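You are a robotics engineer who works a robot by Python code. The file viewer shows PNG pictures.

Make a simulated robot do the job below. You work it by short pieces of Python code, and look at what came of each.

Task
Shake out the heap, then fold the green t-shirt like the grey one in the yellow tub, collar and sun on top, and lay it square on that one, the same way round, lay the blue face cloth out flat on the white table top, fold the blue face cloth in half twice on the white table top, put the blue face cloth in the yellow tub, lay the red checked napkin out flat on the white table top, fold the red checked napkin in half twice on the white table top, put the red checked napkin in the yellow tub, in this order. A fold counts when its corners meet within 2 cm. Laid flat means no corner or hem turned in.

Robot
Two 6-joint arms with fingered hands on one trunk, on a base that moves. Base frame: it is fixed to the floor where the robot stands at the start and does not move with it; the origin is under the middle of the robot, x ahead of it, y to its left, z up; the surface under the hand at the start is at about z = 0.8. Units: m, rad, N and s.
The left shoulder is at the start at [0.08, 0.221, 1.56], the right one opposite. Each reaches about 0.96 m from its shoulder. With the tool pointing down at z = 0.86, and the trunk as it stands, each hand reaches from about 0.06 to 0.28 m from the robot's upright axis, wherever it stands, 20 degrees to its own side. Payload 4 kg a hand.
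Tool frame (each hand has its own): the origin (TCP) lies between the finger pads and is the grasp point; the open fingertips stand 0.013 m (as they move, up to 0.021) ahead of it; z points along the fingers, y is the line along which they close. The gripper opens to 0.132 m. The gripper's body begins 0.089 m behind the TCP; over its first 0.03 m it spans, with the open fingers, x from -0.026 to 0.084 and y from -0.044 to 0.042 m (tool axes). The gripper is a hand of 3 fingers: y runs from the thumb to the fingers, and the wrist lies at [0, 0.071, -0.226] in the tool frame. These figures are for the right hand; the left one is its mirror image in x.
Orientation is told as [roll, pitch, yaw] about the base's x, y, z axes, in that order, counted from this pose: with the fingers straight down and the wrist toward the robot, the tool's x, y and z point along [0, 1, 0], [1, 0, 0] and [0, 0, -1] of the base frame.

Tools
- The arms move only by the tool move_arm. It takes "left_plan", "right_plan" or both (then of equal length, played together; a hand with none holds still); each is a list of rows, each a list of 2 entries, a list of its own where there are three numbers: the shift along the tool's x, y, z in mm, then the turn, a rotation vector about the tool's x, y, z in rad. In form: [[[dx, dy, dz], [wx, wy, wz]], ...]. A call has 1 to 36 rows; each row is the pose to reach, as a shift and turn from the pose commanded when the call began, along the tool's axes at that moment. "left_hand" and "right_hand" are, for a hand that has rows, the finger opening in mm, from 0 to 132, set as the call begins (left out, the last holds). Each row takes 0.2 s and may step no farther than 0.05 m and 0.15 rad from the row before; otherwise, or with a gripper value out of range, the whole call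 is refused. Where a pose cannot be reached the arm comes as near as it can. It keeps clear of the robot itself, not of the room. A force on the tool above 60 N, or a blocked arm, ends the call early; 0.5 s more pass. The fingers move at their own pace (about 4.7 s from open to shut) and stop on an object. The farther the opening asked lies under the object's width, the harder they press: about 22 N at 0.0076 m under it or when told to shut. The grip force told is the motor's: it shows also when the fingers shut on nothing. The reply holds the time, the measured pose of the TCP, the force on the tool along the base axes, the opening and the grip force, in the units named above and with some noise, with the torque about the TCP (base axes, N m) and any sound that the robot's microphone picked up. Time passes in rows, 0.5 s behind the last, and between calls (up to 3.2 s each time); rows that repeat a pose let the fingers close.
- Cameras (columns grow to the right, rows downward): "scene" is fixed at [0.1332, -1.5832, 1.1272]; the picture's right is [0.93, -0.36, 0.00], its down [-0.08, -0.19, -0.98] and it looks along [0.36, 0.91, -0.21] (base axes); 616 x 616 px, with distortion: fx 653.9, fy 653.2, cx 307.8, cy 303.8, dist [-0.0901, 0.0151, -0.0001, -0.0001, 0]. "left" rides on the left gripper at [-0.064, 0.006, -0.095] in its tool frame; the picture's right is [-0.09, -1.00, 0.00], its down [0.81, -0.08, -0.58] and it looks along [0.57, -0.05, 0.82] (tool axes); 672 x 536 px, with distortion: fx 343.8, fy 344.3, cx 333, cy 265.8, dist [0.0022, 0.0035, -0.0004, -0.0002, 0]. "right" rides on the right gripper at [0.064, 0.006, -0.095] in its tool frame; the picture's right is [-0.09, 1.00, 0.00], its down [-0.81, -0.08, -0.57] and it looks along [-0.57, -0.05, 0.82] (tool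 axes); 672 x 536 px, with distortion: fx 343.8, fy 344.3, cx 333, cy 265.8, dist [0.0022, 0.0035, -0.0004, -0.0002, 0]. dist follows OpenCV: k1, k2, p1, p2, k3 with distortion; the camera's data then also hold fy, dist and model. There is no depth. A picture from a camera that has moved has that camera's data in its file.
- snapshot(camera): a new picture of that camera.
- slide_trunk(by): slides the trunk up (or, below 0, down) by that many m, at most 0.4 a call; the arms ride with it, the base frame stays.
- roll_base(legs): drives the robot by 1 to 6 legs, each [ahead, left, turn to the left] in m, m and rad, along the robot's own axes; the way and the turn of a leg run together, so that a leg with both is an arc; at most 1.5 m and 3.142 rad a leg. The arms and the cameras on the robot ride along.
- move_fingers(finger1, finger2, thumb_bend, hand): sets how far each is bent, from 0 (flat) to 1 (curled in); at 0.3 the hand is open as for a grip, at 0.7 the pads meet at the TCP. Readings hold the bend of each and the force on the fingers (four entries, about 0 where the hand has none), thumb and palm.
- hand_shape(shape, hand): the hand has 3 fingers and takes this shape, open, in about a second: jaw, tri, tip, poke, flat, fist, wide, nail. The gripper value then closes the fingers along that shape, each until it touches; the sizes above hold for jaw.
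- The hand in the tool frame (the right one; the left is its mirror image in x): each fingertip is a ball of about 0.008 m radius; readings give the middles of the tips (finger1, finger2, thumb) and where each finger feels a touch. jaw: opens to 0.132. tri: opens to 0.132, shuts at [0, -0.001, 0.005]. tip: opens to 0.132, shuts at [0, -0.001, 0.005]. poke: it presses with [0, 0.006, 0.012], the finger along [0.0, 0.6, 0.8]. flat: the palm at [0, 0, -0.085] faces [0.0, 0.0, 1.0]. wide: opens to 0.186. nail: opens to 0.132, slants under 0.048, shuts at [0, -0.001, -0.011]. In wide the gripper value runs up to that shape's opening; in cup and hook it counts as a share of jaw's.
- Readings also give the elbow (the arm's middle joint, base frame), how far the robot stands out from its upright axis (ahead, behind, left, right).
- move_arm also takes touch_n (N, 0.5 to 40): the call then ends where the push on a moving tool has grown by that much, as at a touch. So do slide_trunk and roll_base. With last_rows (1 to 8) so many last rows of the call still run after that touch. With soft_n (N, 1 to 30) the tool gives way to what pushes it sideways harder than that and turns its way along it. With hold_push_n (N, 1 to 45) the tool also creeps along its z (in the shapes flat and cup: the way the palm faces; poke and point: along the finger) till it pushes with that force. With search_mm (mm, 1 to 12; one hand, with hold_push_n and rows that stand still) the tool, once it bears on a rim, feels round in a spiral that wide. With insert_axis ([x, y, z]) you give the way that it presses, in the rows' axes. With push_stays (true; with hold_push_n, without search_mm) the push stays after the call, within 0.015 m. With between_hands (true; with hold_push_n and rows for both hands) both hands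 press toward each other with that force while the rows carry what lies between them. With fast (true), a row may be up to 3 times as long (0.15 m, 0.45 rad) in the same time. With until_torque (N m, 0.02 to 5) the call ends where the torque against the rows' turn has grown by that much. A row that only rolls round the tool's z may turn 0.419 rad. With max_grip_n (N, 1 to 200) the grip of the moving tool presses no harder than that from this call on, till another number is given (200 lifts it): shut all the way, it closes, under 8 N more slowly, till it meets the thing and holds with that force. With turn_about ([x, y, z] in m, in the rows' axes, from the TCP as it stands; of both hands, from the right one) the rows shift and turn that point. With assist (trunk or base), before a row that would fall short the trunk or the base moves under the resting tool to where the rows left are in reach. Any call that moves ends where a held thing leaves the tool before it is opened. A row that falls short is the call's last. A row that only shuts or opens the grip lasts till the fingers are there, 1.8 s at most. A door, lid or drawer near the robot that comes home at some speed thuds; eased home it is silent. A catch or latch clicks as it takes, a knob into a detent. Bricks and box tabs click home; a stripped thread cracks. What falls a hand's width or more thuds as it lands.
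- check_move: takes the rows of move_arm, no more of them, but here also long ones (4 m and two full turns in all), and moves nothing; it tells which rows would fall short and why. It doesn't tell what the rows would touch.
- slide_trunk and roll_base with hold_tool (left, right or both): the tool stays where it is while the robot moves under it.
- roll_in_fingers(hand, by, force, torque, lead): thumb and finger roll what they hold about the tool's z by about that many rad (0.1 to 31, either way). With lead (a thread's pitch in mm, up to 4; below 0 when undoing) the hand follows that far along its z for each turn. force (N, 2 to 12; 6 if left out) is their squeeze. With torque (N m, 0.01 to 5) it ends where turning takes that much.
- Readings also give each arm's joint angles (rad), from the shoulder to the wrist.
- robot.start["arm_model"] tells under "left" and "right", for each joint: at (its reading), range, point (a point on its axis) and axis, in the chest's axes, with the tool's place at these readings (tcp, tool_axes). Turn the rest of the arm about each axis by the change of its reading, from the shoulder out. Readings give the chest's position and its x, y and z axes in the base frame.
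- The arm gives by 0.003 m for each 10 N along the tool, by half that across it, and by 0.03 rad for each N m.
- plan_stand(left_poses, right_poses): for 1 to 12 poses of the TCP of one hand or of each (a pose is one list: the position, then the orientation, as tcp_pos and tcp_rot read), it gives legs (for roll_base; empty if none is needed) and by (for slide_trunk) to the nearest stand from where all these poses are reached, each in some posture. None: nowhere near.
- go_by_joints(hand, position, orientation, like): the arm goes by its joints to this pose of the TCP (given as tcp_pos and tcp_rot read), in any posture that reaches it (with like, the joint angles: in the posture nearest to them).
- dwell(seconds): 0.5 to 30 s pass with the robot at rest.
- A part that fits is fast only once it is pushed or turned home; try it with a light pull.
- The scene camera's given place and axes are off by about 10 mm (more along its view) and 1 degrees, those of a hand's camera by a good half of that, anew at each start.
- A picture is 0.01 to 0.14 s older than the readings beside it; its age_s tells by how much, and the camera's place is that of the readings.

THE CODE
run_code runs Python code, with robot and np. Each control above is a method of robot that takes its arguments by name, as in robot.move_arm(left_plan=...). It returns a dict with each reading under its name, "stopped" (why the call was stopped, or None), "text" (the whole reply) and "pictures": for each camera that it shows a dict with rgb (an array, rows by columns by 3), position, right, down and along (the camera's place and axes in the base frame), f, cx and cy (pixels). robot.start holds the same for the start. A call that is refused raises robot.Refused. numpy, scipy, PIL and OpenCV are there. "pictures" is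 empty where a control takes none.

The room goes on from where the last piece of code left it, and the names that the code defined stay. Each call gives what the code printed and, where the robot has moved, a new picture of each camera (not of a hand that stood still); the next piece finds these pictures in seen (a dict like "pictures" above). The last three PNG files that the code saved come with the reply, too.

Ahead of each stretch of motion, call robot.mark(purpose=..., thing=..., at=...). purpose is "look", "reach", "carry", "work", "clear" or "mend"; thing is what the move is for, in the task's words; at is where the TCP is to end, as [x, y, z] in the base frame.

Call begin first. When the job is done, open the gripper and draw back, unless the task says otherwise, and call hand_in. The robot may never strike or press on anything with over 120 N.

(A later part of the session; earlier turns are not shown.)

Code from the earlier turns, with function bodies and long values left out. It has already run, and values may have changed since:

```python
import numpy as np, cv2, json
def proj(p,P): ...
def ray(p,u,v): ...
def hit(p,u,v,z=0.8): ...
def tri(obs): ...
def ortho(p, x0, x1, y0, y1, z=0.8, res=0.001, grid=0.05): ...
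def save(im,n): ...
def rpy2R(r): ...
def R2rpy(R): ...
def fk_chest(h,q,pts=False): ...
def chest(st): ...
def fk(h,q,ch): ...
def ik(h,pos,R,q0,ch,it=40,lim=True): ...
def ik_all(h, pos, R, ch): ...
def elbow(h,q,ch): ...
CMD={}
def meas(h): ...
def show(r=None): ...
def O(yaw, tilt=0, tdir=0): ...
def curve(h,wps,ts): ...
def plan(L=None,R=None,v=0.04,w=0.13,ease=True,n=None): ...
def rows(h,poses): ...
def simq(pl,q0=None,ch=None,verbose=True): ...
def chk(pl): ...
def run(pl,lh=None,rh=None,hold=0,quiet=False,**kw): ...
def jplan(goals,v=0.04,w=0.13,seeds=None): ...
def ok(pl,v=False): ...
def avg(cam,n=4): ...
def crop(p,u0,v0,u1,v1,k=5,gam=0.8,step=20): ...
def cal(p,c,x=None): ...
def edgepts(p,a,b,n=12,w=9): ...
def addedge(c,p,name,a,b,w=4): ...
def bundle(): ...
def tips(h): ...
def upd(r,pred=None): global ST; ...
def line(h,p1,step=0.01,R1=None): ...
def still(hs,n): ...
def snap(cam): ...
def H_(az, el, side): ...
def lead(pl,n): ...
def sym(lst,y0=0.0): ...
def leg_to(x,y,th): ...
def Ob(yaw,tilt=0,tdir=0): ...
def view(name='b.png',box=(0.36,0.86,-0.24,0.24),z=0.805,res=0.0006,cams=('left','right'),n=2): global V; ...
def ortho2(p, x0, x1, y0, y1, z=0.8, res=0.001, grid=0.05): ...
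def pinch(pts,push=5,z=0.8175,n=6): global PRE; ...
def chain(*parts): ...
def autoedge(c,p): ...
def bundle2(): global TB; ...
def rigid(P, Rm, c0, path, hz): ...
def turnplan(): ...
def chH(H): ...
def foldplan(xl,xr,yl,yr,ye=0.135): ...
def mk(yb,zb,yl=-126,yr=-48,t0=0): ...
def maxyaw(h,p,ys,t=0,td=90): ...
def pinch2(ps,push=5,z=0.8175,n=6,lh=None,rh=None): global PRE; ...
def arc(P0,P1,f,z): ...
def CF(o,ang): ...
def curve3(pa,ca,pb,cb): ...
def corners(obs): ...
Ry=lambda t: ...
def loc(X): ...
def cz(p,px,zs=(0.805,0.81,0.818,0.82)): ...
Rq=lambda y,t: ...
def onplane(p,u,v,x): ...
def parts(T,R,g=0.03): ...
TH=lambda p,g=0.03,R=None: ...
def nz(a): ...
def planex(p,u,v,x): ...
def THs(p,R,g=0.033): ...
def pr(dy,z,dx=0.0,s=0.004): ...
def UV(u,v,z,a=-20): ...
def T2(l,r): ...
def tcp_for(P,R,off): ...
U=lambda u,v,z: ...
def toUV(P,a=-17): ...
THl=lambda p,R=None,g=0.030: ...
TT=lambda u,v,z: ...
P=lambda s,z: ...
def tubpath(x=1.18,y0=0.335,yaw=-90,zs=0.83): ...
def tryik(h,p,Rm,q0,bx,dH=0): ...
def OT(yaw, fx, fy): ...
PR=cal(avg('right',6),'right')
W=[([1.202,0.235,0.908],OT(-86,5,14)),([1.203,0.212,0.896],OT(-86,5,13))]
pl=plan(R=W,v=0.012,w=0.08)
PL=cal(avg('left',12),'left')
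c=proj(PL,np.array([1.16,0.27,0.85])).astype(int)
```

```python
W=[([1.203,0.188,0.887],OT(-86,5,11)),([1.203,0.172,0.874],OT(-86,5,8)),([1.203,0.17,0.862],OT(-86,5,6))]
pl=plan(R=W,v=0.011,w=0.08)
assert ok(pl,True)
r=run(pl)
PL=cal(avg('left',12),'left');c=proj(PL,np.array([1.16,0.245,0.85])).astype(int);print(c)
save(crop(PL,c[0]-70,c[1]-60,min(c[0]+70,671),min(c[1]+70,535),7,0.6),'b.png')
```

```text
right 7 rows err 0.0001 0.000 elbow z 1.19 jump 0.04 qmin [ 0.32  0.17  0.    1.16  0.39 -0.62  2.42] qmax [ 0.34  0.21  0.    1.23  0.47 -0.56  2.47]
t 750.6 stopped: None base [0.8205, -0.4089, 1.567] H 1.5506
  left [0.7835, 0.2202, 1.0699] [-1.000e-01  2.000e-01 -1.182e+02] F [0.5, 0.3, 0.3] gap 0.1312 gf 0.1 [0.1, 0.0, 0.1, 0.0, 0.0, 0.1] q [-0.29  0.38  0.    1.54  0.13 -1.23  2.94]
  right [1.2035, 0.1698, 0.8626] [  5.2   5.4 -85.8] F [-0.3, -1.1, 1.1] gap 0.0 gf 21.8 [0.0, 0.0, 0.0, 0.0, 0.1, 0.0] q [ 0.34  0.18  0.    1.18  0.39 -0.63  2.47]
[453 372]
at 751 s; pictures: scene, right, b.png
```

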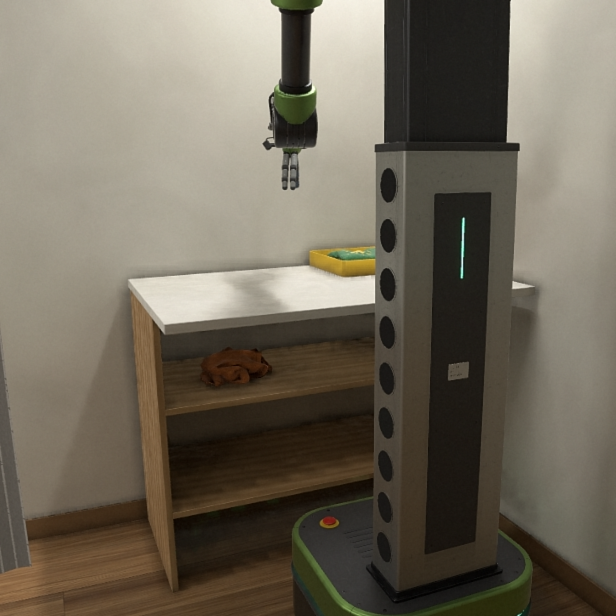

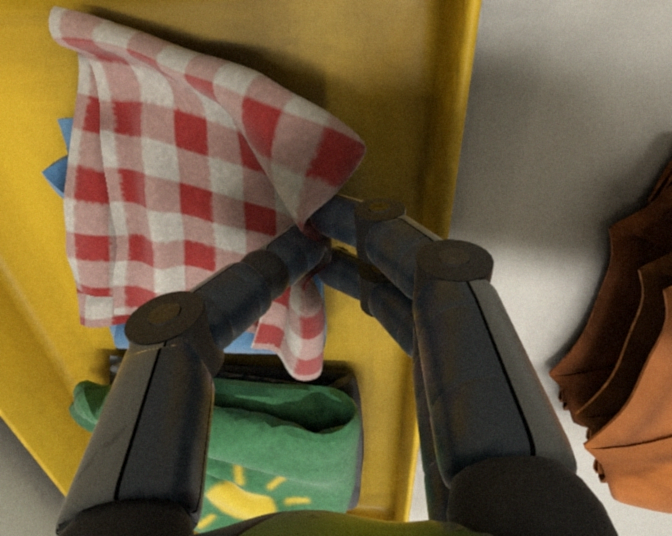

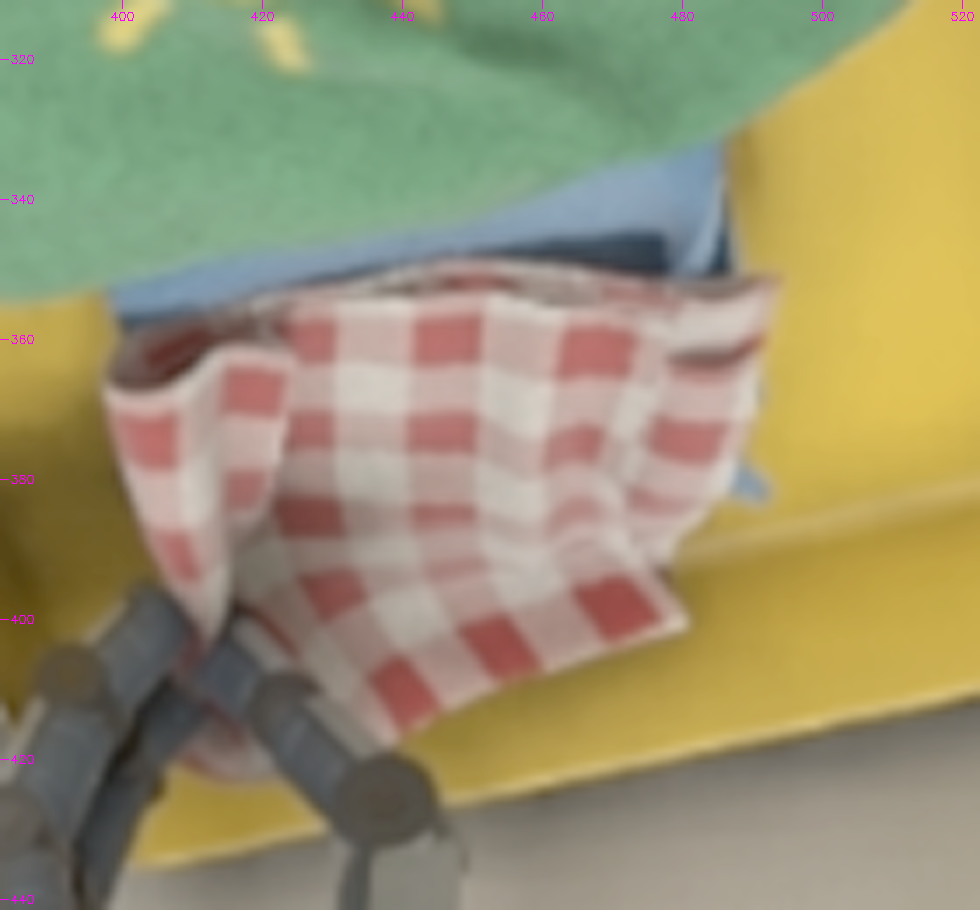

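```python
p0,Rr=CMD['right'];d=np.array([0,-1.,0])
robot.mark(purpose='clear',thing='red checked napkin',at=[1.19,0.275,0.915])
pl={'right':[(p0+d*s+np.array([0,0,dz]),Rr) for s,dz in ((0.001,0.001),(0.003,0.002),(0.005,0.004),(0.006,0.006),(0.007,0.008))]}
assert ok(pl)
r=run(pl,rh=32,quiet=True);print(r['stopped'])
p1=CMD['right'][0]
pl=plan(R=[(p1+d*0.003+np.array([0,0,0.018]),OT(-86,5,4)),([1.197,0.19,0.922],OT(-86,3,2)),([1.185,0.275,0.925],O(-85))],v=0.022)
assert ok(pl,True)
run(pl,rh=70)
view(box=(1.04,1.32,0.11,0.39),z=0.838,res=0.0005)
```

```text
None
right 9 rows err 0.0000 0.000 elbow z 1.19 jump 0.11 qmin [ 0.26  0.16  0.    0.83  0.28 -0.85  2.51] qmax [ 0.34  0.55  0.    1.32  0.35 -0.69  2.64]
t 754.2 stopped: None base [0.8205, -0.4089, 1.567] H 1.5506
  left [0.7835, 0.22, 1.0699] [-1.000e-01  2.000e-01 -1.182e+02] F [0.4, 0.3, 0.4] gap 0.1312 gf 0.0 [0.1, 0.0, 0.1, 0.0, 0.0, 0.0] q [-0.29  0.37  0.    1.55  0.13 -1.23  2.94]
  right [1.1854, 0.274, 0.9246] [  0.3  -0.1 -85.2] F [-0.4, -1.2, 1.0] gap 0.0689 gf 0.1 [0.0, 0.0, 0.0, 0.0, 0.0, 0.0] q [ 0.26  0.52  0.    0.88  0.32 -0.76  2.63]
at 754 s; pictures: scene, right, b.png
```

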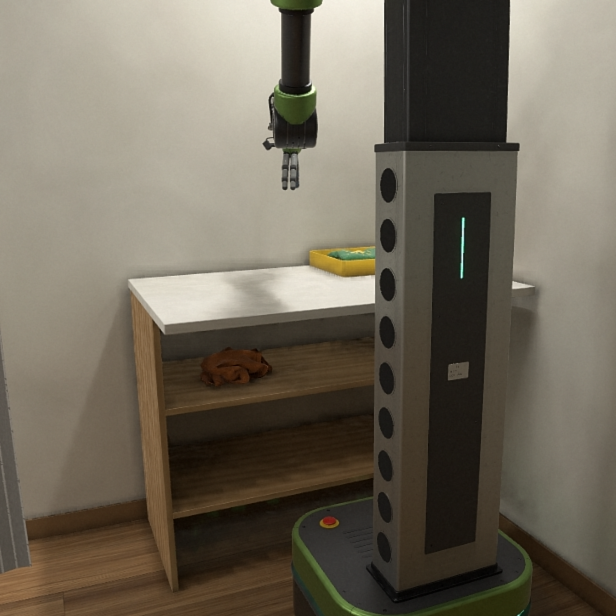

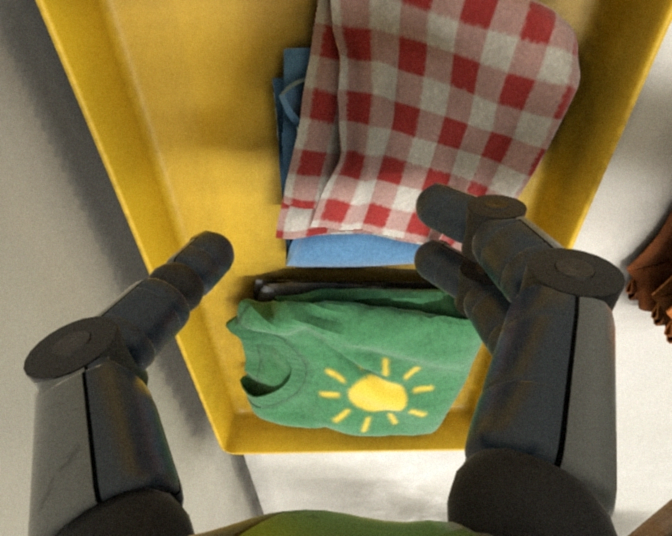

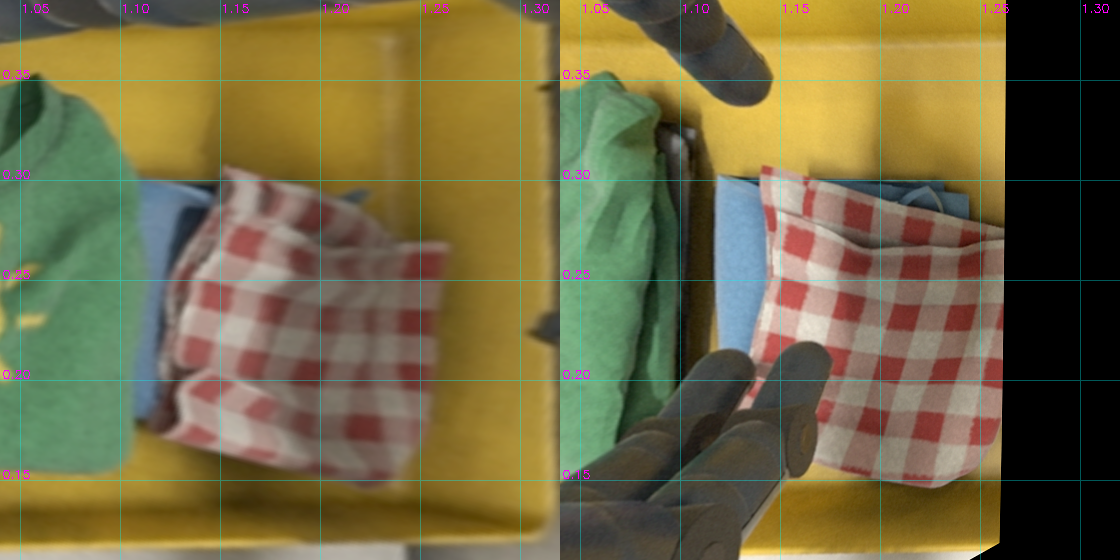

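```python
PR=cal(avg('right',16),'right');PL=cal(avg('left',16),'left')
save(crop(PR,262,170,372,275,9,0.7),'a.png');save(crop(PL,390,325,510,415,9,0.6),'b.png');save(crop(PR,260,0,590,280,3,0.7),'c.png')
```

```text
at 754 s; pictures: a.png, b.png, c.png
```

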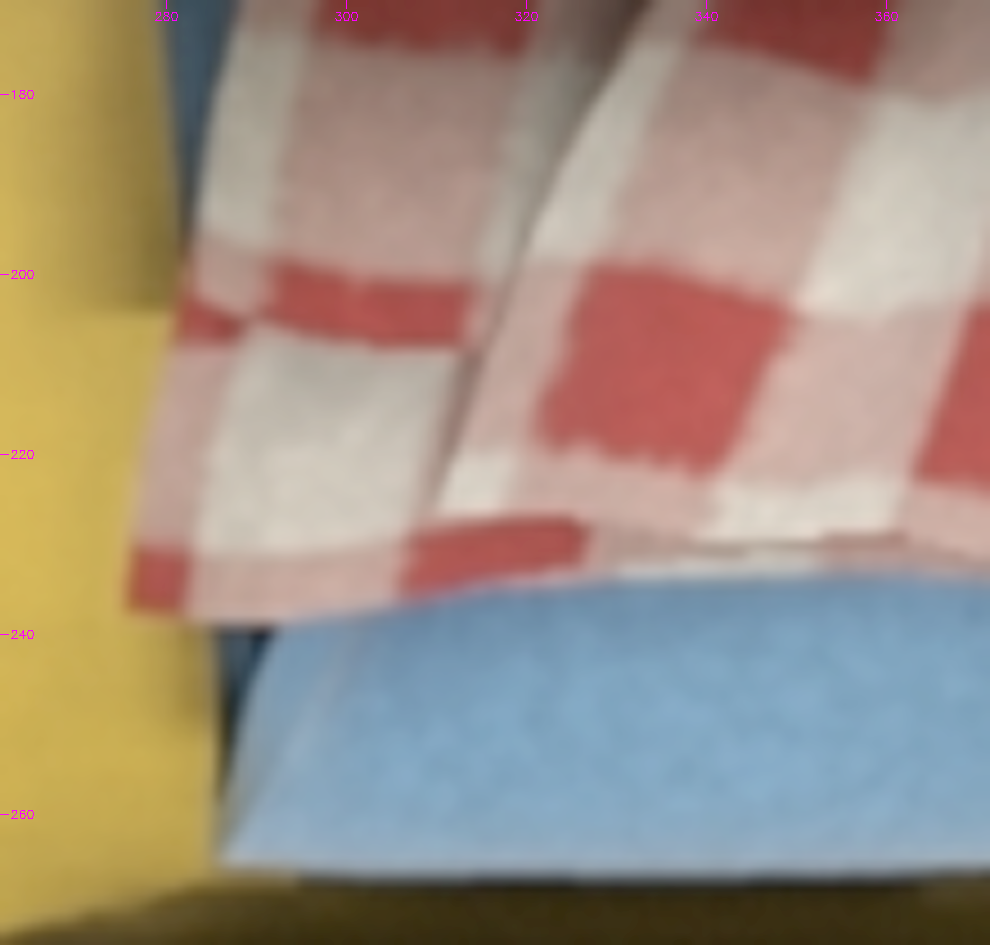

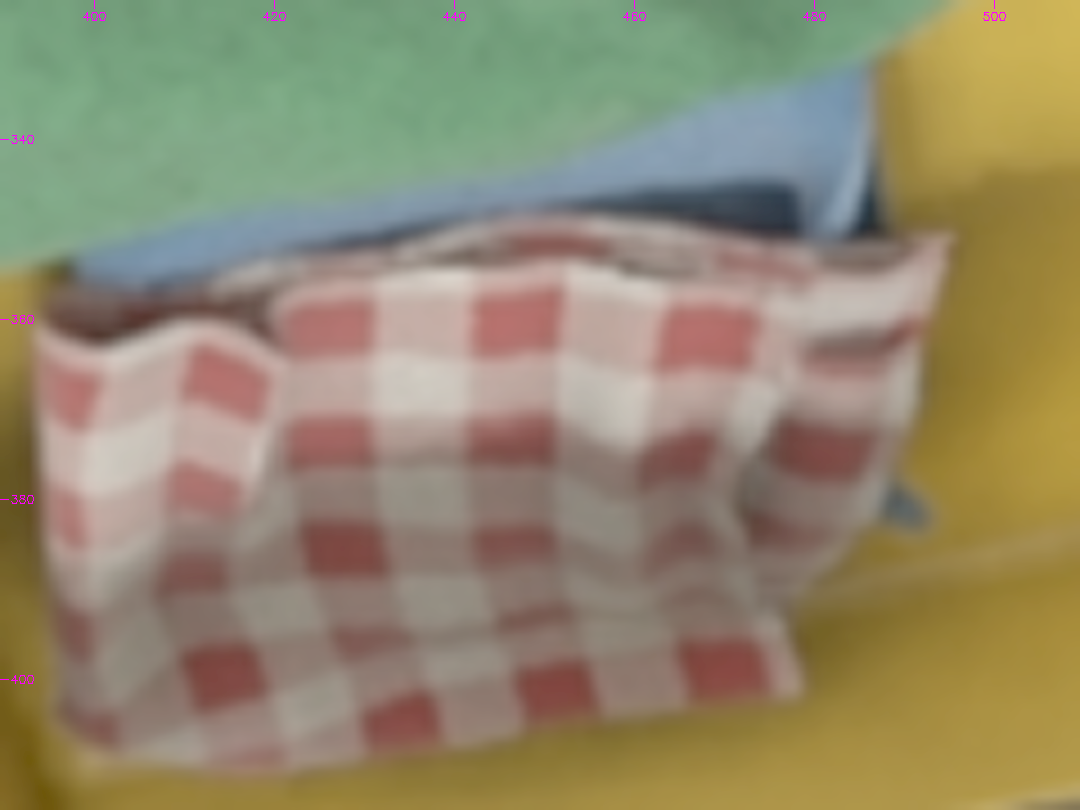

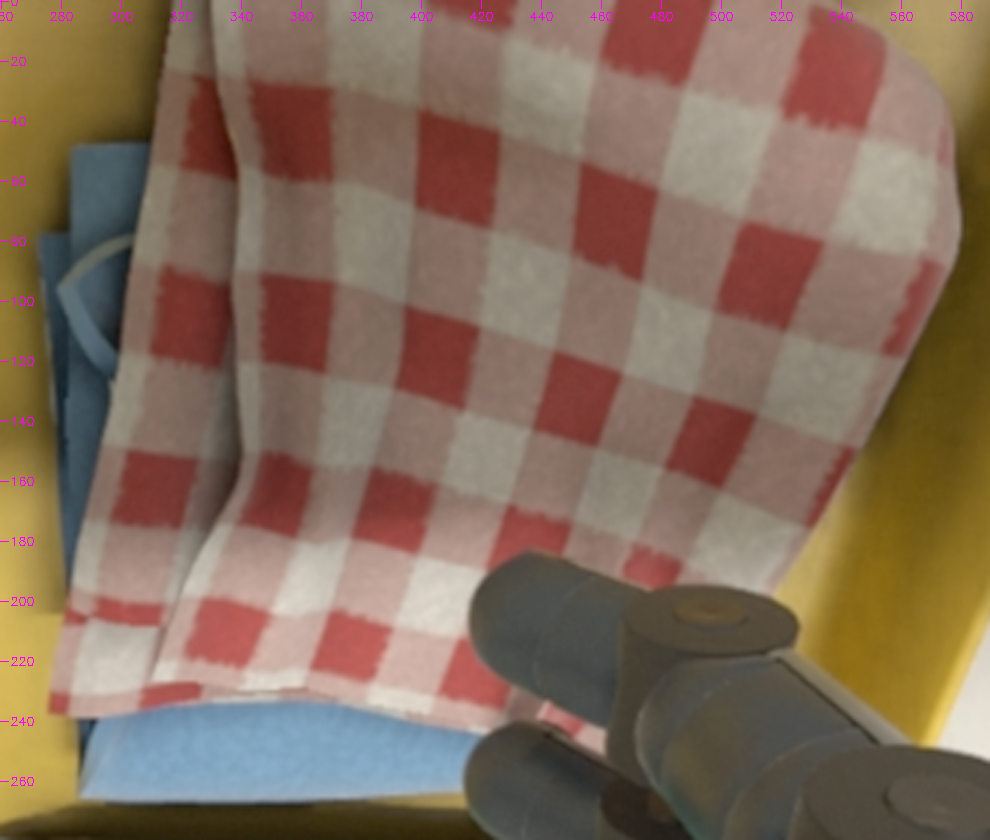

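```python
c4=T2((477.5,357),(309.5,227));c2=T2((495.5,350.5),(275.5,237.5));c3=T2((491.5,360),(282,201))
print(c4,c3,c2)
C=[c4[0],c3[0],c2[0]]
print(np.round([[np.linalg.norm(p-q)*1000 for p in C] for q in C],1))
for px in [(284,48),(274,78),(280,96)]:
    print(px,[(hit(PR,*px,z).round(3),proj(PL,hit(PR,*px,z)).round(0)) for z in (0.808,0.816,0.824,0.832)])
save(crop(PR,262,35,330,150,10,0.6),'a.png');save(crop(PL,465,340,510,410,14,0.6),'b.png')
```

```text
(array([1.1506, 0.2836, 0.8425]), np.float64(2.3)) (array([1.1671, 0.3002, 0.8403]), np.float64(0.8)) (array([1.1441, 0.3065, 0.844 ]), np.float64(0.1))
[[ 0.  23.5 23.9]
 [23.5  0.  24.1]
 [23.9 24.1  0. ]]
(284, 48) [(array([1.243, 0.296, 0.808]), array([488., 374.])), (array([1.243, 0.295, 0.816]), array([489., 378.])), (array([1.243, 0.294, 0.824]), array([490., 383.])), (array([1.244, 0.293, 0.832]), array([492., 387.]))]
(274, 78) [(array([1.228, 0.303, 0.808]), array([491., 367.])), (array([1.229, 0.302, 0.816]), array([492., 372.])), (array([1.23 , 0.301, 0.824]), array([494., 377.])), (array([1.231, 0.3  , 0.832]), array([495., 382.]))]
(280, 96) [(array([1.219, 0.301, 0.808]), array([489., 364.])), (array([1.22 , 0.3  , 0.816]), array([490., 369.])), (array([1.221, 0.298, 0.824]), array([491., 374.])), (array([1.223, 0.297, 0.832]), array([493., 379.]))]
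at 754 s; pictures: a.png, b.png
```

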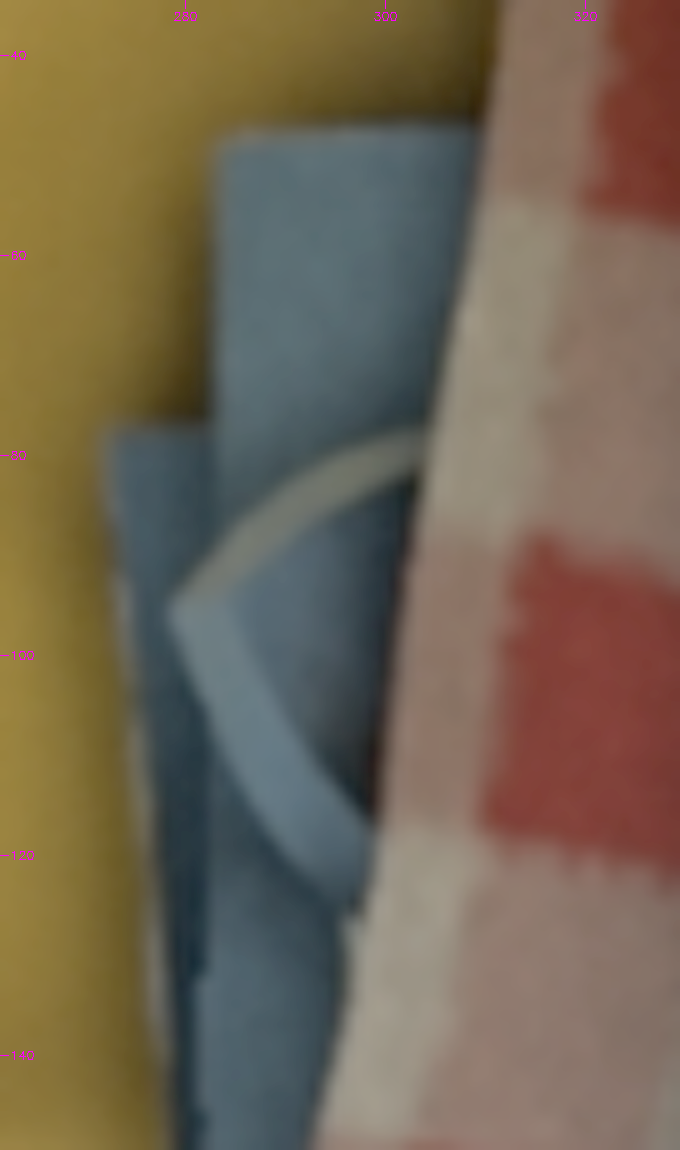

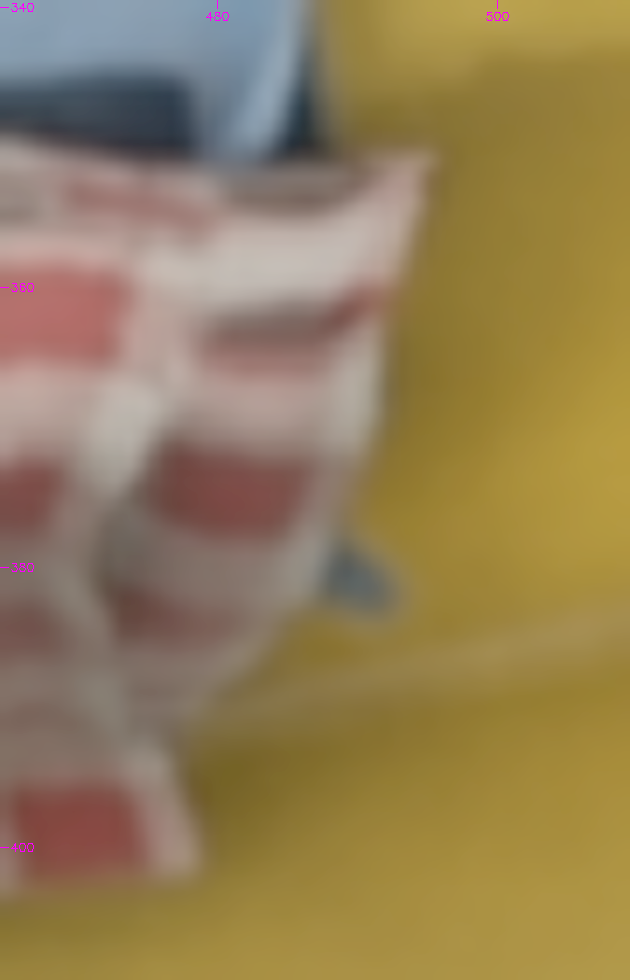

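```python
save(crop(PL,385,340,505,420,10,0.6),'b.png')
M=[('c1r1',(468,362.5),(334,210)),('c1r2',(465,375.5),(351,163)),('c1r3',(465,386),(358,108)),('c1r4',(464,392),(356,44)),
('c2r1',(447,361),(377,215)),('c2r2',(446,374),(391,170)),('c2r3',(446.5,385),(404,118)),('c2r4',(449,393.5),(412,54)),
('c3r1',(426,361.5),(419,222)),('c3r2',(426,373.5),(437,178)),('c3r3',(428,385.5),(451,132)),('c3r4',(431,396),(463,75)),('c3r5',(434,405),(477,10)),
('c4r3',(411,388),(498,147)),('c4r4',(414,399.5),(516,90)),('c4r5',(418,408),(537,22)),
('L3r2',(481,375),(311,163)),('L3r3',(476,385),(323,106))]
for n_,l,r_ in M:
    P_,e=T2(l,r_);print(n_,P_.round(4),e)
```

```text
c1r1 [1.1607 0.269  0.84  ] 1.0
c1r2 [1.1891 0.2597 0.8393] 0.0
c1r3 [1.2173 0.2561 0.8372] 0.9
c1r4 [1.2451 0.2549 0.8283] 6.1
c2r1 [1.1541 0.242  0.8342] 0.5
c2r2 [1.183  0.2352 0.8339] 1.2
c2r3 [1.2112 0.2305 0.8326] 1.1
c2r4 [1.2404 0.2294 0.8285] 0.2
c3r1 [1.1474 0.2138 0.8315] 0.8
c3r2 [1.1763 0.2069 0.83  ] 0.1
c3r3 [1.2034 0.2036 0.8317] 0.5
c3r4 [1.2312 0.2023 0.8318] 1.3
c3r5 [1.2577 0.2013 0.8313] 1.2
c4r3 [1.1957 0.1776 0.835 ] 1.2
c4r4 [1.2245 0.1755 0.8357] 0.5
c4r5 [1.2525 0.1745 0.8343] 2.0
L3r2 [1.1907 0.2815 0.8433] 1.0
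L3r3 [1.2188 0.273  0.8386] 3.5
at 754 s; pictures: b.png
```

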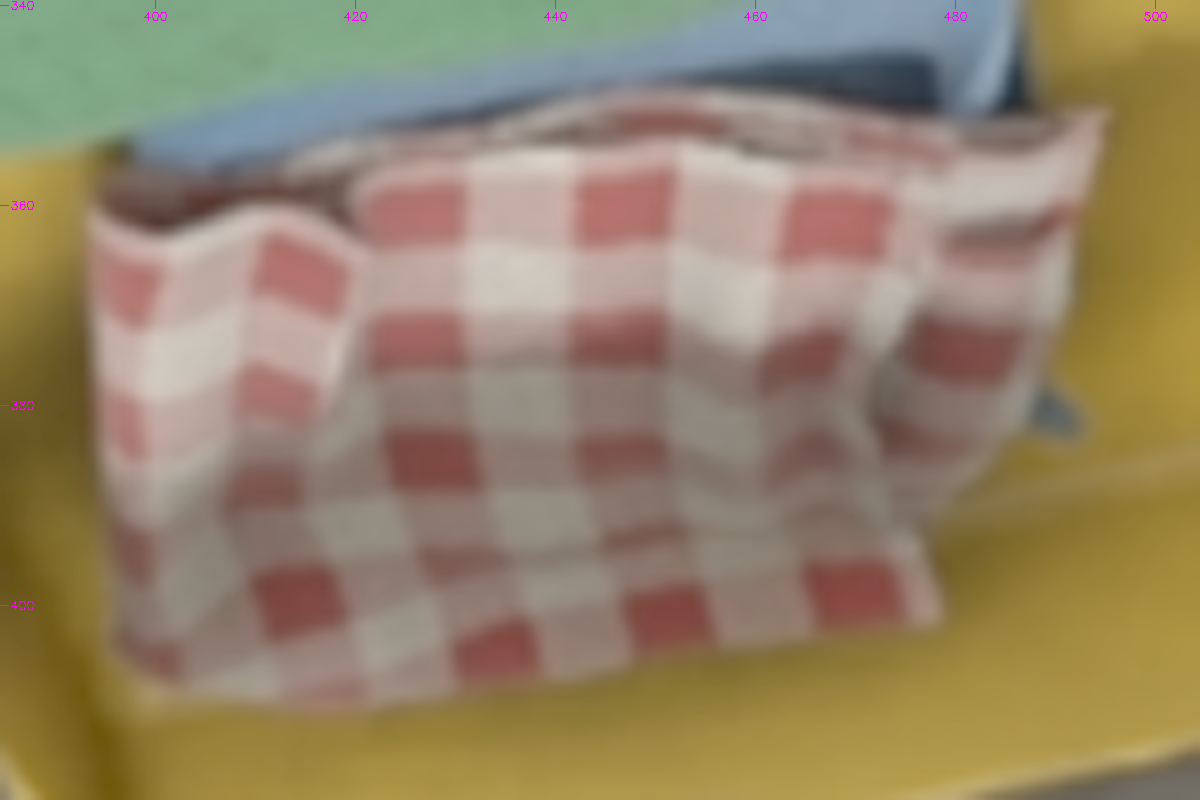

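```python
def fingerTCP(pf,Rm,g): return np.array(pf)-Rm@np.array([0,g/2+0.008,0.005])
g=0.02;Rm=OT(-103,2,13)
pf=np.array([1.197,0.2825,0.8435]);T=fingerTCP(pf,Rm,g);print(T,parts(T,Rm,g))
robot.mark(purpose='mend',thing='red checked napkin',at=list(map(float,T)))
pl=plan(R=[(T+np.array([0,0,0.03]),Rm),(T,Rm)],v=0.012,w=0.08)
assert ok(pl,True)
r=run(pl,rh=20,hold=1)
PR=cal(avg('right',6),'right');PL=cal(avg('left',8),'left');save(crop(PL,420,325,540,430,8,0.6),'b.png')
```

```text
[1.20080451 0.2984487  0.85245347] {'thumb': array([1.205, 0.317, 0.853]), 'f1': array([1.209, 0.28 , 0.843]), 'f2': array([1.185, 0.285, 0.844]), 'tknuck': array([1.211, 0.337, 0.911]), 'cam': array([1.278, 0.252, 0.947]), 'wrist': array([1.177, 0.18 , 1.056])}
right 9 rows err 0.0042 0.012 elbow z 1.25 jump 0.62 qmin [ 0.25  0.55  0.    0.23  0.13 -0.71  1.95] qmax [ 0.26  0.71  0.    0.83  1.19 -0.03  3.  ]
right hand would fall short: row 9 (row 9: the arm is stretched; short by 0.004 m and 0.0 rad; the last pose is in reach with the trunk moved by -0.05 m; with assist the robot looks for a place from which the rows are in reach)
right fingertips at the last pose, as now bent (base frame): [[1.203, 0.258, 0.838], [1.179, 0.262, 0.839], [1.21, 0.342, 0.859]]
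right 9 rows err 0.0042 0.012 elbow z 1.25 jump 0.62 qmin [ 0.25  0.55  0.    0.23  0.13 -0.71  1.95] qmax [ 0.26  0.71  0.    0.83  1.19 -0.03  3.  ]
Traceback (most recent call last):
  File "code324", line 6, in <module>
    assert ok(pl,True)
           ~~^^^^^^^^^
AssertionError
at 754 s; pictures: scene
```

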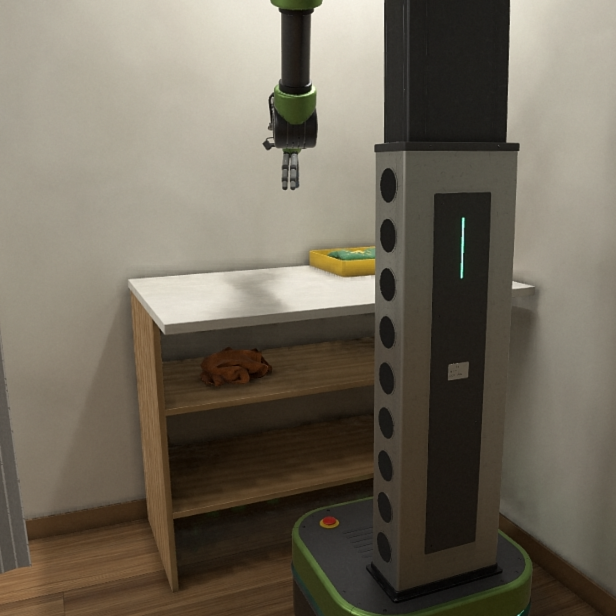

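```python
r=robot.slide_trunk(by=-0.09,hold_tool='both');upd(r);show()
for yaw in (-103,-99,-95,-91):
    g=0.02;Rm=OT(yaw,2,13)
    pf=np.array([1.197,0.2825,0.8435]);T=fingerTCP(pf,Rm,g)
    pl=plan(R=[(T+np.array([0,0,0.03]),Rm),(T,Rm)],v=0.012,w=0.08)
    print(yaw,ok(pl,True))
```

```text
t 756.4 stopped: None base [0.8205, -0.4089, 1.567] H 1.4609
  left [0.7836, 0.2201, 1.0703] [-1.000e-01  3.000e-01 -1.182e+02] F [0.2, 0.0, 0.7] gap 0.1312 gf 0.0 [0.0, 0.0, 0.0, 0.0, 0.1, 0.0] q [-0.29  0.46  0.    1.7   0.13 -1.46  2.97]
  right [1.1852, 0.2749, 0.9255] [  0.3   0.  -85.2] F [-0.6, -0.8, 1.0] gap 0.0689 gf 0.0 [0.1, 0.0, 0.0, 0.0, 0.1, 0.1] q [ 0.26  0.48  0.    1.22  0.25 -1.04  2.74]
right 9 rows err 0.0085 0.093 elbow z 1.14 jump 0.09 qmin [ 0.25  0.43  0.    0.99  0.05 -1.    2.76] qmax [ 0.26  0.5   0.    1.18  0.24 -0.51  3.  ]
right hand would fall short: row 6, 7, 8, 9 (row 6: joint 6 at its end (1 is at the shoulder); short by 0.008 m and 0.052 rad; the last pose is in reach with the trunk moved by 0.05 m; with assist the robot looks for a place from which the rows are in reach)
right fingertips at the last pose, as now bent (base frame): [[1.203, 0.257, 0.838], [1.18, 0.261, 0.838], [1.21, 0.341, 0.858]]
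right 9 rows err 0.0085 0.093 elbow z 1.14 jump 0.09 qmin [ 0.25  0.43  0.    0.99  0.05 -1.    2.76] qmax [ 0.26  0.5   0.    1.18  0.24 -0.51  3.  ]
-103 False
right 9 rows err 0.0002 0.000 elbow z 1.14 jump 0.09 qmin [ 0.26  0.43  0.    0.99  0.14 -1.    2.75] qmax [ 0.26  0.5   0.    1.18  0.25 -0.52  2.96]
-99 True
right 9 rows err 0.0002 0.000 elbow z 1.14 jump 0.09 qmin [ 0.26  0.43  0.    0.98  0.23 -1.    2.74] qmax [ 0.27  0.5   0.    1.18  0.26 -0.53  2.83]
-95 True
right 9 rows err 0.0002 0.000 elbow z 1.14 jump 0.09 qmin [ 0.26  0.44  0.    0.98  0.25 -1.    2.66] qmax [ 0.27  0.5   0.    1.18  0.35 -0.55  2.74]
-91 True
at 756 s; pictures: scene
```

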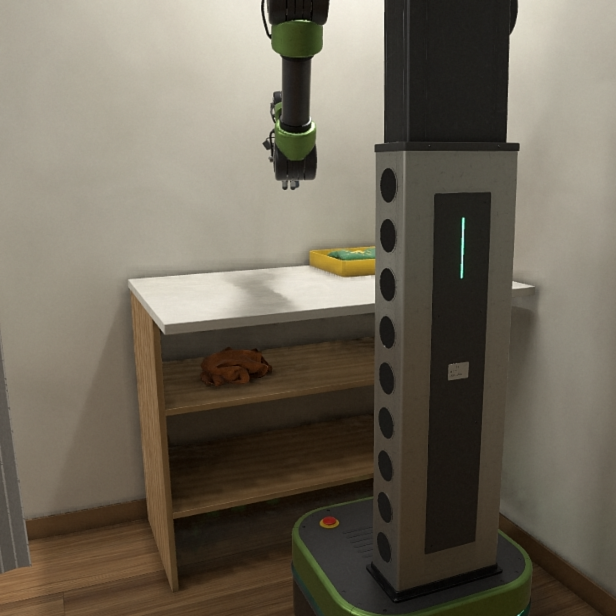

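```python
g=0.02;Rm=OT(-96,2,13)
pf=np.array([1.197,0.282,0.8435]);T=fingerTCP(pf,Rm,g);print(T,parts(T,Rm,g))
pl=plan(R=[(T+np.array([0,0,0.03]),Rm),(T,Rm)],v=0.008,w=0.08)
assert ok(pl)
r=run(pl,rh=20,hold=1)
PR=cal(avg('right',6),'right');PL=cal(avg('left',8),'left');save(crop(PL,420,325,540,430,8,0.6),'b.png');save(crop(PR,240,120,480,360,4,0.7),'a.png')
```

```text
[1.19863679 0.29831068 0.85246005] {'thumb': array([1.201, 0.318, 0.853]), 'f1': array([1.209, 0.281, 0.844]), 'f2': array([1.185, 0.283, 0.843]), 'tknuck': array([1.202, 0.338, 0.911]), 'cam': array([1.278, 0.261, 0.949]), 'wrist': array([1.184, 0.179, 1.056])}
t 759.3 stopped: None base [0.8205, -0.4089, 1.567] H 1.4609
  left [0.7836, 0.2201, 1.0699] [-1.000e-01  2.000e-01 -1.182e+02] F [0.4, 0.1, 0.7] gap 0.1312 gf 0.1 [0.0, 0.1, 0.0, 0.0, 0.1, 0.0] q [-0.29  0.46  0.    1.69  0.13 -1.46  2.97]
  right [1.1986, 0.2977, 0.8516] [  0.3  13.3 -95.7] F [-0.2, -0.7, 0.9] gap 0.0185 gf 0.2 [0.1, 0.0, 0.0, 0.1, 0.0, 0.1] q [ 0.27  0.43  0.    1.02  0.26 -0.54  2.81]
at 759 s; pictures: scene, right, b.png, a.png
```

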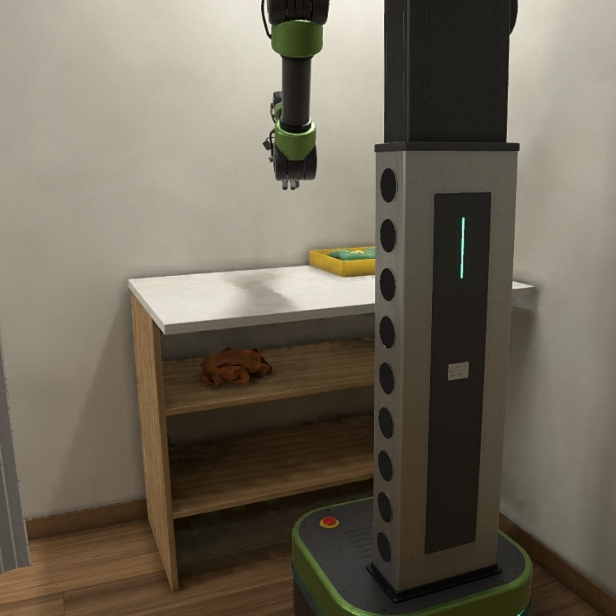

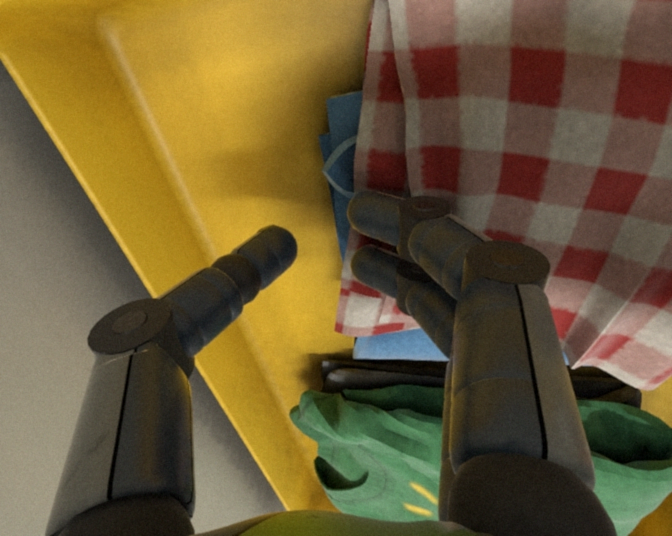

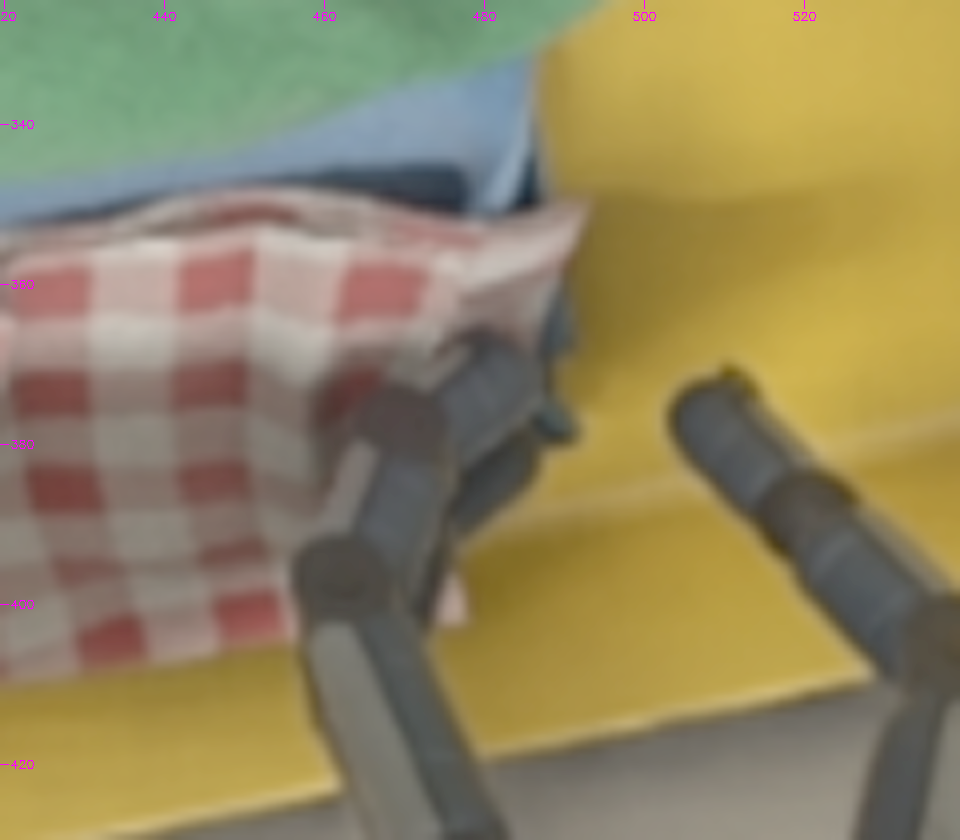

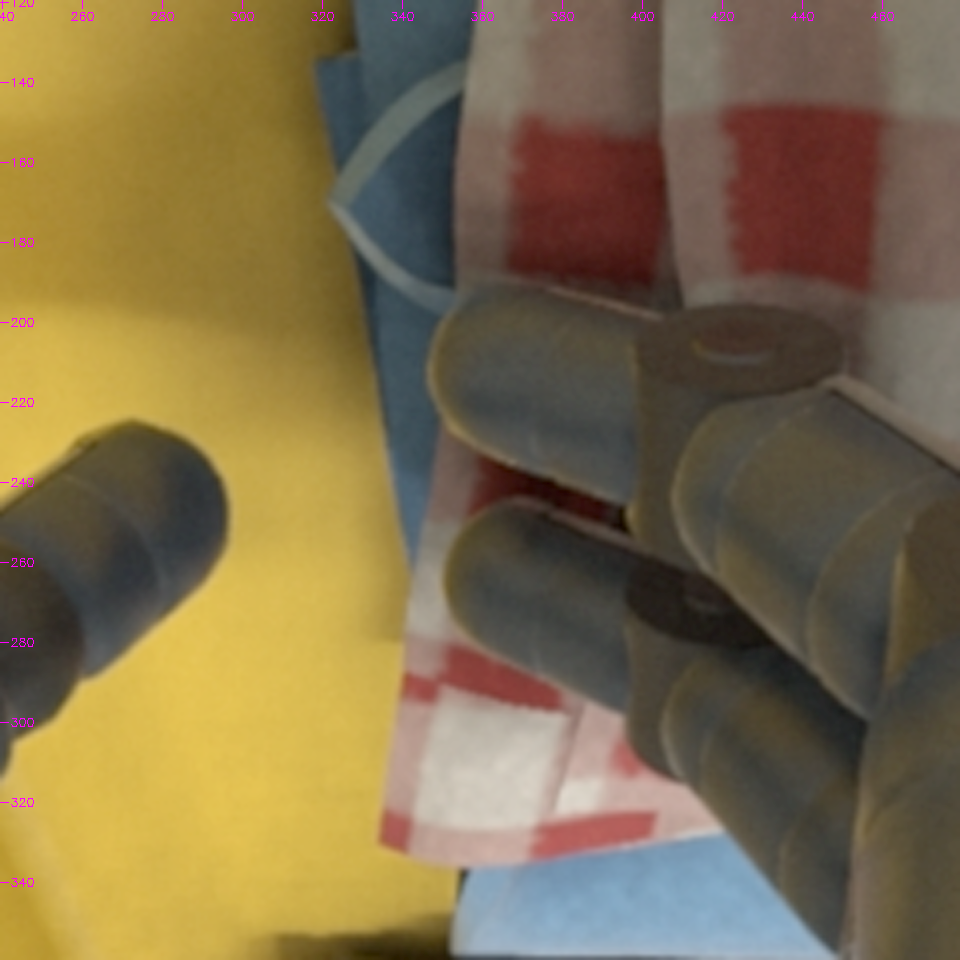

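```python
def corners(names,pix,zs):
    for n_,p,z in zip(names,pix,zs): print(n_,hit(PR,*p,z).round(4))
corners(['L2','L3','L4','fcA','fcB','fcC','fc tube'],[(334,330),(342,287),(378,323),(327,97),(318,134),(322,170),(352,358)],[0.841,0.837,0.842,0.81,0.807,0.835,0.834])
p0=CMD['right'][0].copy()
pl=plan(R=[(p0+np.array([-0.010,0.002,-0.001]),Rm)],v=0.003)
r=run(pl,hold=1)
PR=cal(avg('right',6),'right');PL=cal(avg('left',8),'left');save(crop(PL,420,325,540,430,8,0.6),'b.png');save(crop(PR,240,120,480,360,4,0.7),'a.png')
```

```text
L2 [1.1466 0.3057 0.841 ]
L3 [1.1695 0.2984 0.837 ]
L4 [1.1528 0.2836 0.842 ]
fcA [1.2425 0.2969 0.81  ]
fcB [1.2287 0.3046 0.807 ]
fcC [1.2222 0.2967 0.835 ]
fc tube [1.1189 0.3028 0.834 ]
t 760.8 stopped: None base [0.8205, -0.4089, 1.567] H 1.4609
  left [0.7836, 0.2201, 1.0699] [-1.000e-01  2.000e-01 -1.182e+02] F [0.2, 0.3, 0.9] gap 0.1312 gf 0.1 [0.0, 0.0, 0.0, 0.0, 0.0, 0.0] q [-0.29  0.46  0.    1.69  0.13 -1.46  2.97]
  right [1.1885, 0.3, 0.8506] [  0.8  13.2 -96.1] F [0.6, -1.5, 1.4] gap 0.0185 gf 0.0 [0.0, 0.0, 0.0, 0.1, 0.1, 0.1] q [ 0.24  0.43  0.    1.02  0.2  -0.53  2.88]
at 761 s; pictures: scene, right, b.png, a.png
```

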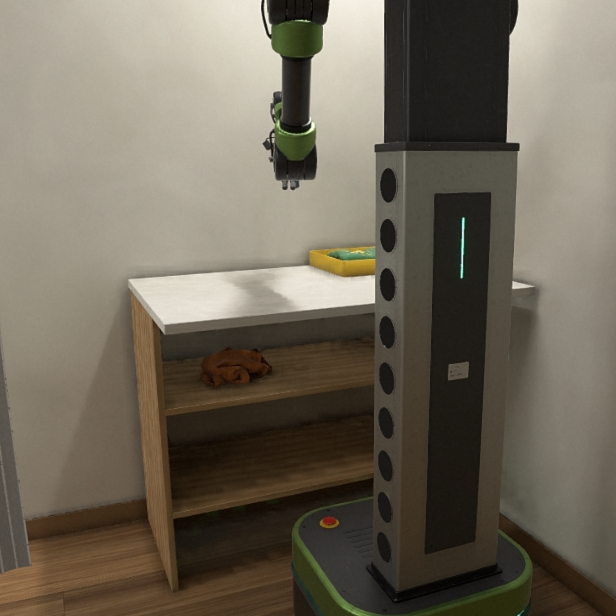

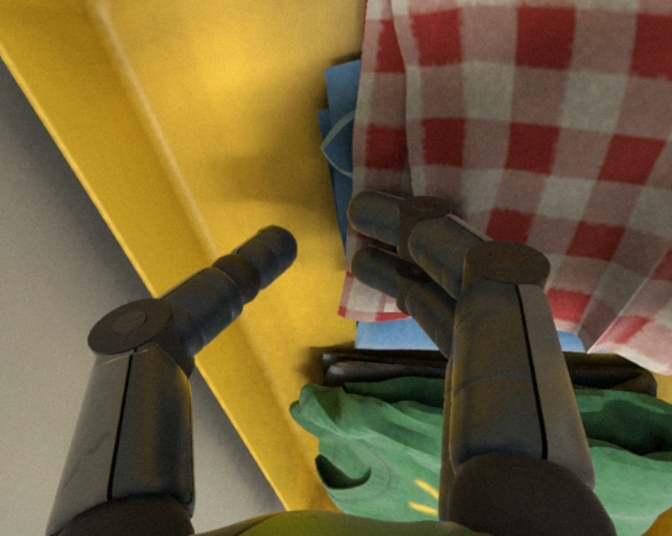

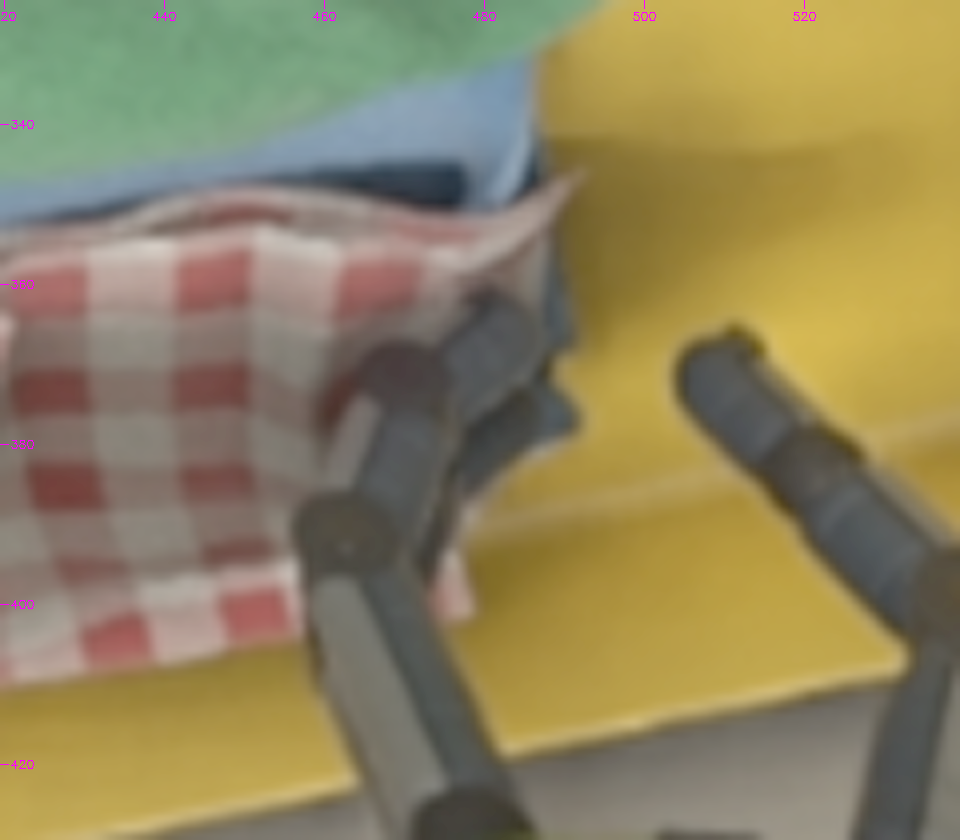

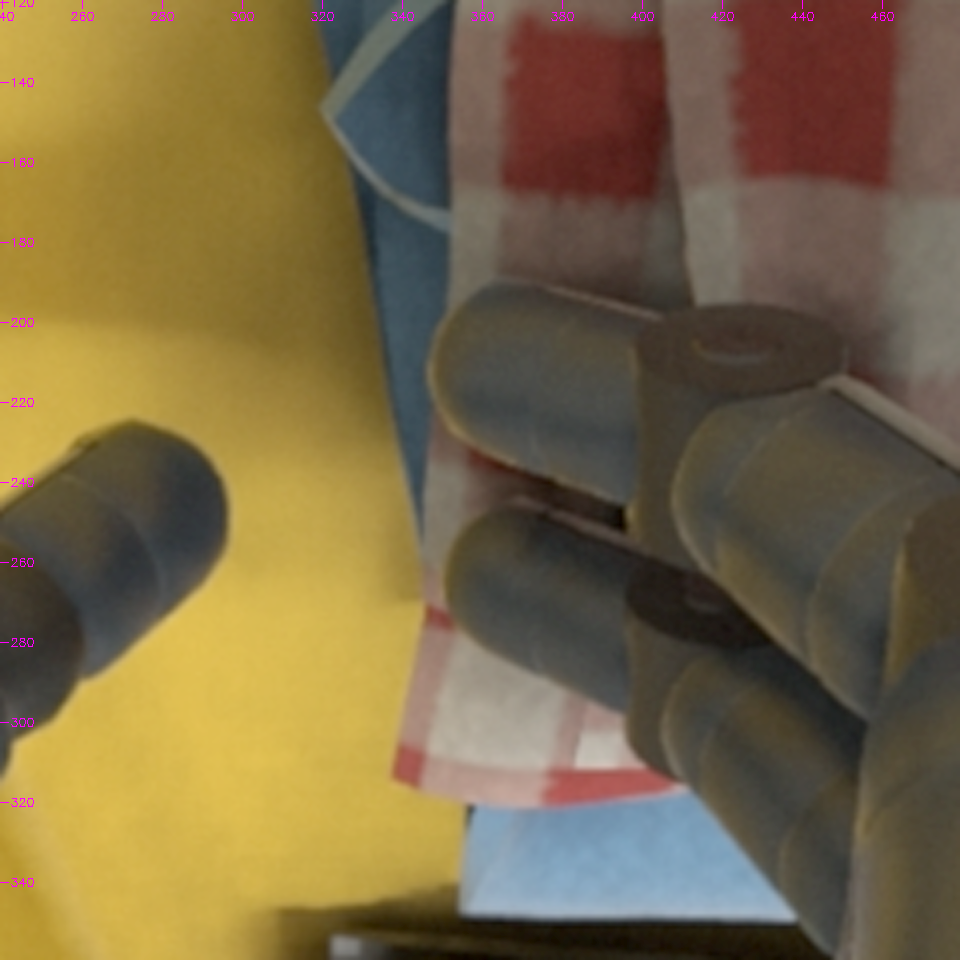

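```python
p0=CMD['right'][0].copy()
pl=plan(R=[(p0+np.array([0.001,-0.001,-0.006]),Rm)],v=0.003)
r=run(pl,hold=1)
PR0=cal(avg('right',4),'right')
p0=CMD['right'][0].copy()
pl=plan(R=[(p0+np.array([-0.006,0.001,0]),Rm)],v=0.003)
r=run(pl,hold=1)
PR=cal(avg('right',4),'right');PL=cal(avg('left',8),'left');save(crop(PL,420,325,540,430,8,0.6),'b.png')
save(np.hstack([np.array(crop(PR0,300,40,460,360,3,0.7)),np.array(crop(PR,300,40,460,360,3,0.7))]),'a.png')
```

```text
t 761.9 stopped: None base [0.8205, -0.4089, 1.567] H 1.4609
  left [0.7835, 0.2201, 1.0699] [-1.000e-01  3.000e-01 -1.182e+02] F [0.1, 0.0, 0.7] gap 0.1312 gf 0.0 [0.0, 0.0, 0.0, 0.1, 0.0, 0.1] q [-0.29  0.46  0.    1.69  0.13 -1.46  2.97]
  right [1.1892, 0.2993, 0.8456] [  0.8  13.1 -96.2] F [0.3, -0.7, 1.6] gap 0.0185 gf 0.1 [0.0, 0.0, 0.1, 0.1, 0.0, 0.1] q [ 0.24  0.43  0.    1.    0.21 -0.51  2.87]
t 763.0 stopped: None base [0.8205, -0.4089, 1.567] H 1.4609
  left [0.7836, 0.2201, 1.0699] [-1.000e-01  2.000e-01 -1.182e+02] F [0.3, 0.3, 0.8] gap 0.1312 gf 0.0 [0.0, 0.0, 0.0, 0.0, 0.0, 0.0] q [-0.29  0.46  0.    1.69  0.13 -1.46  2.97]
  right [1.1837, 0.3, 0.8452] [  0.7  13.1 -95.7] F [0.7, -1.4, 1.0] gap 0.02 gf 0.0 [0.0, 0.0, 0.0, 0.1, 0.1, 0.1] q [ 0.24  0.43  0.    1.    0.21 -0.52  2.87]
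at 763 s; pictures: scene, right, b.png, a.png
```

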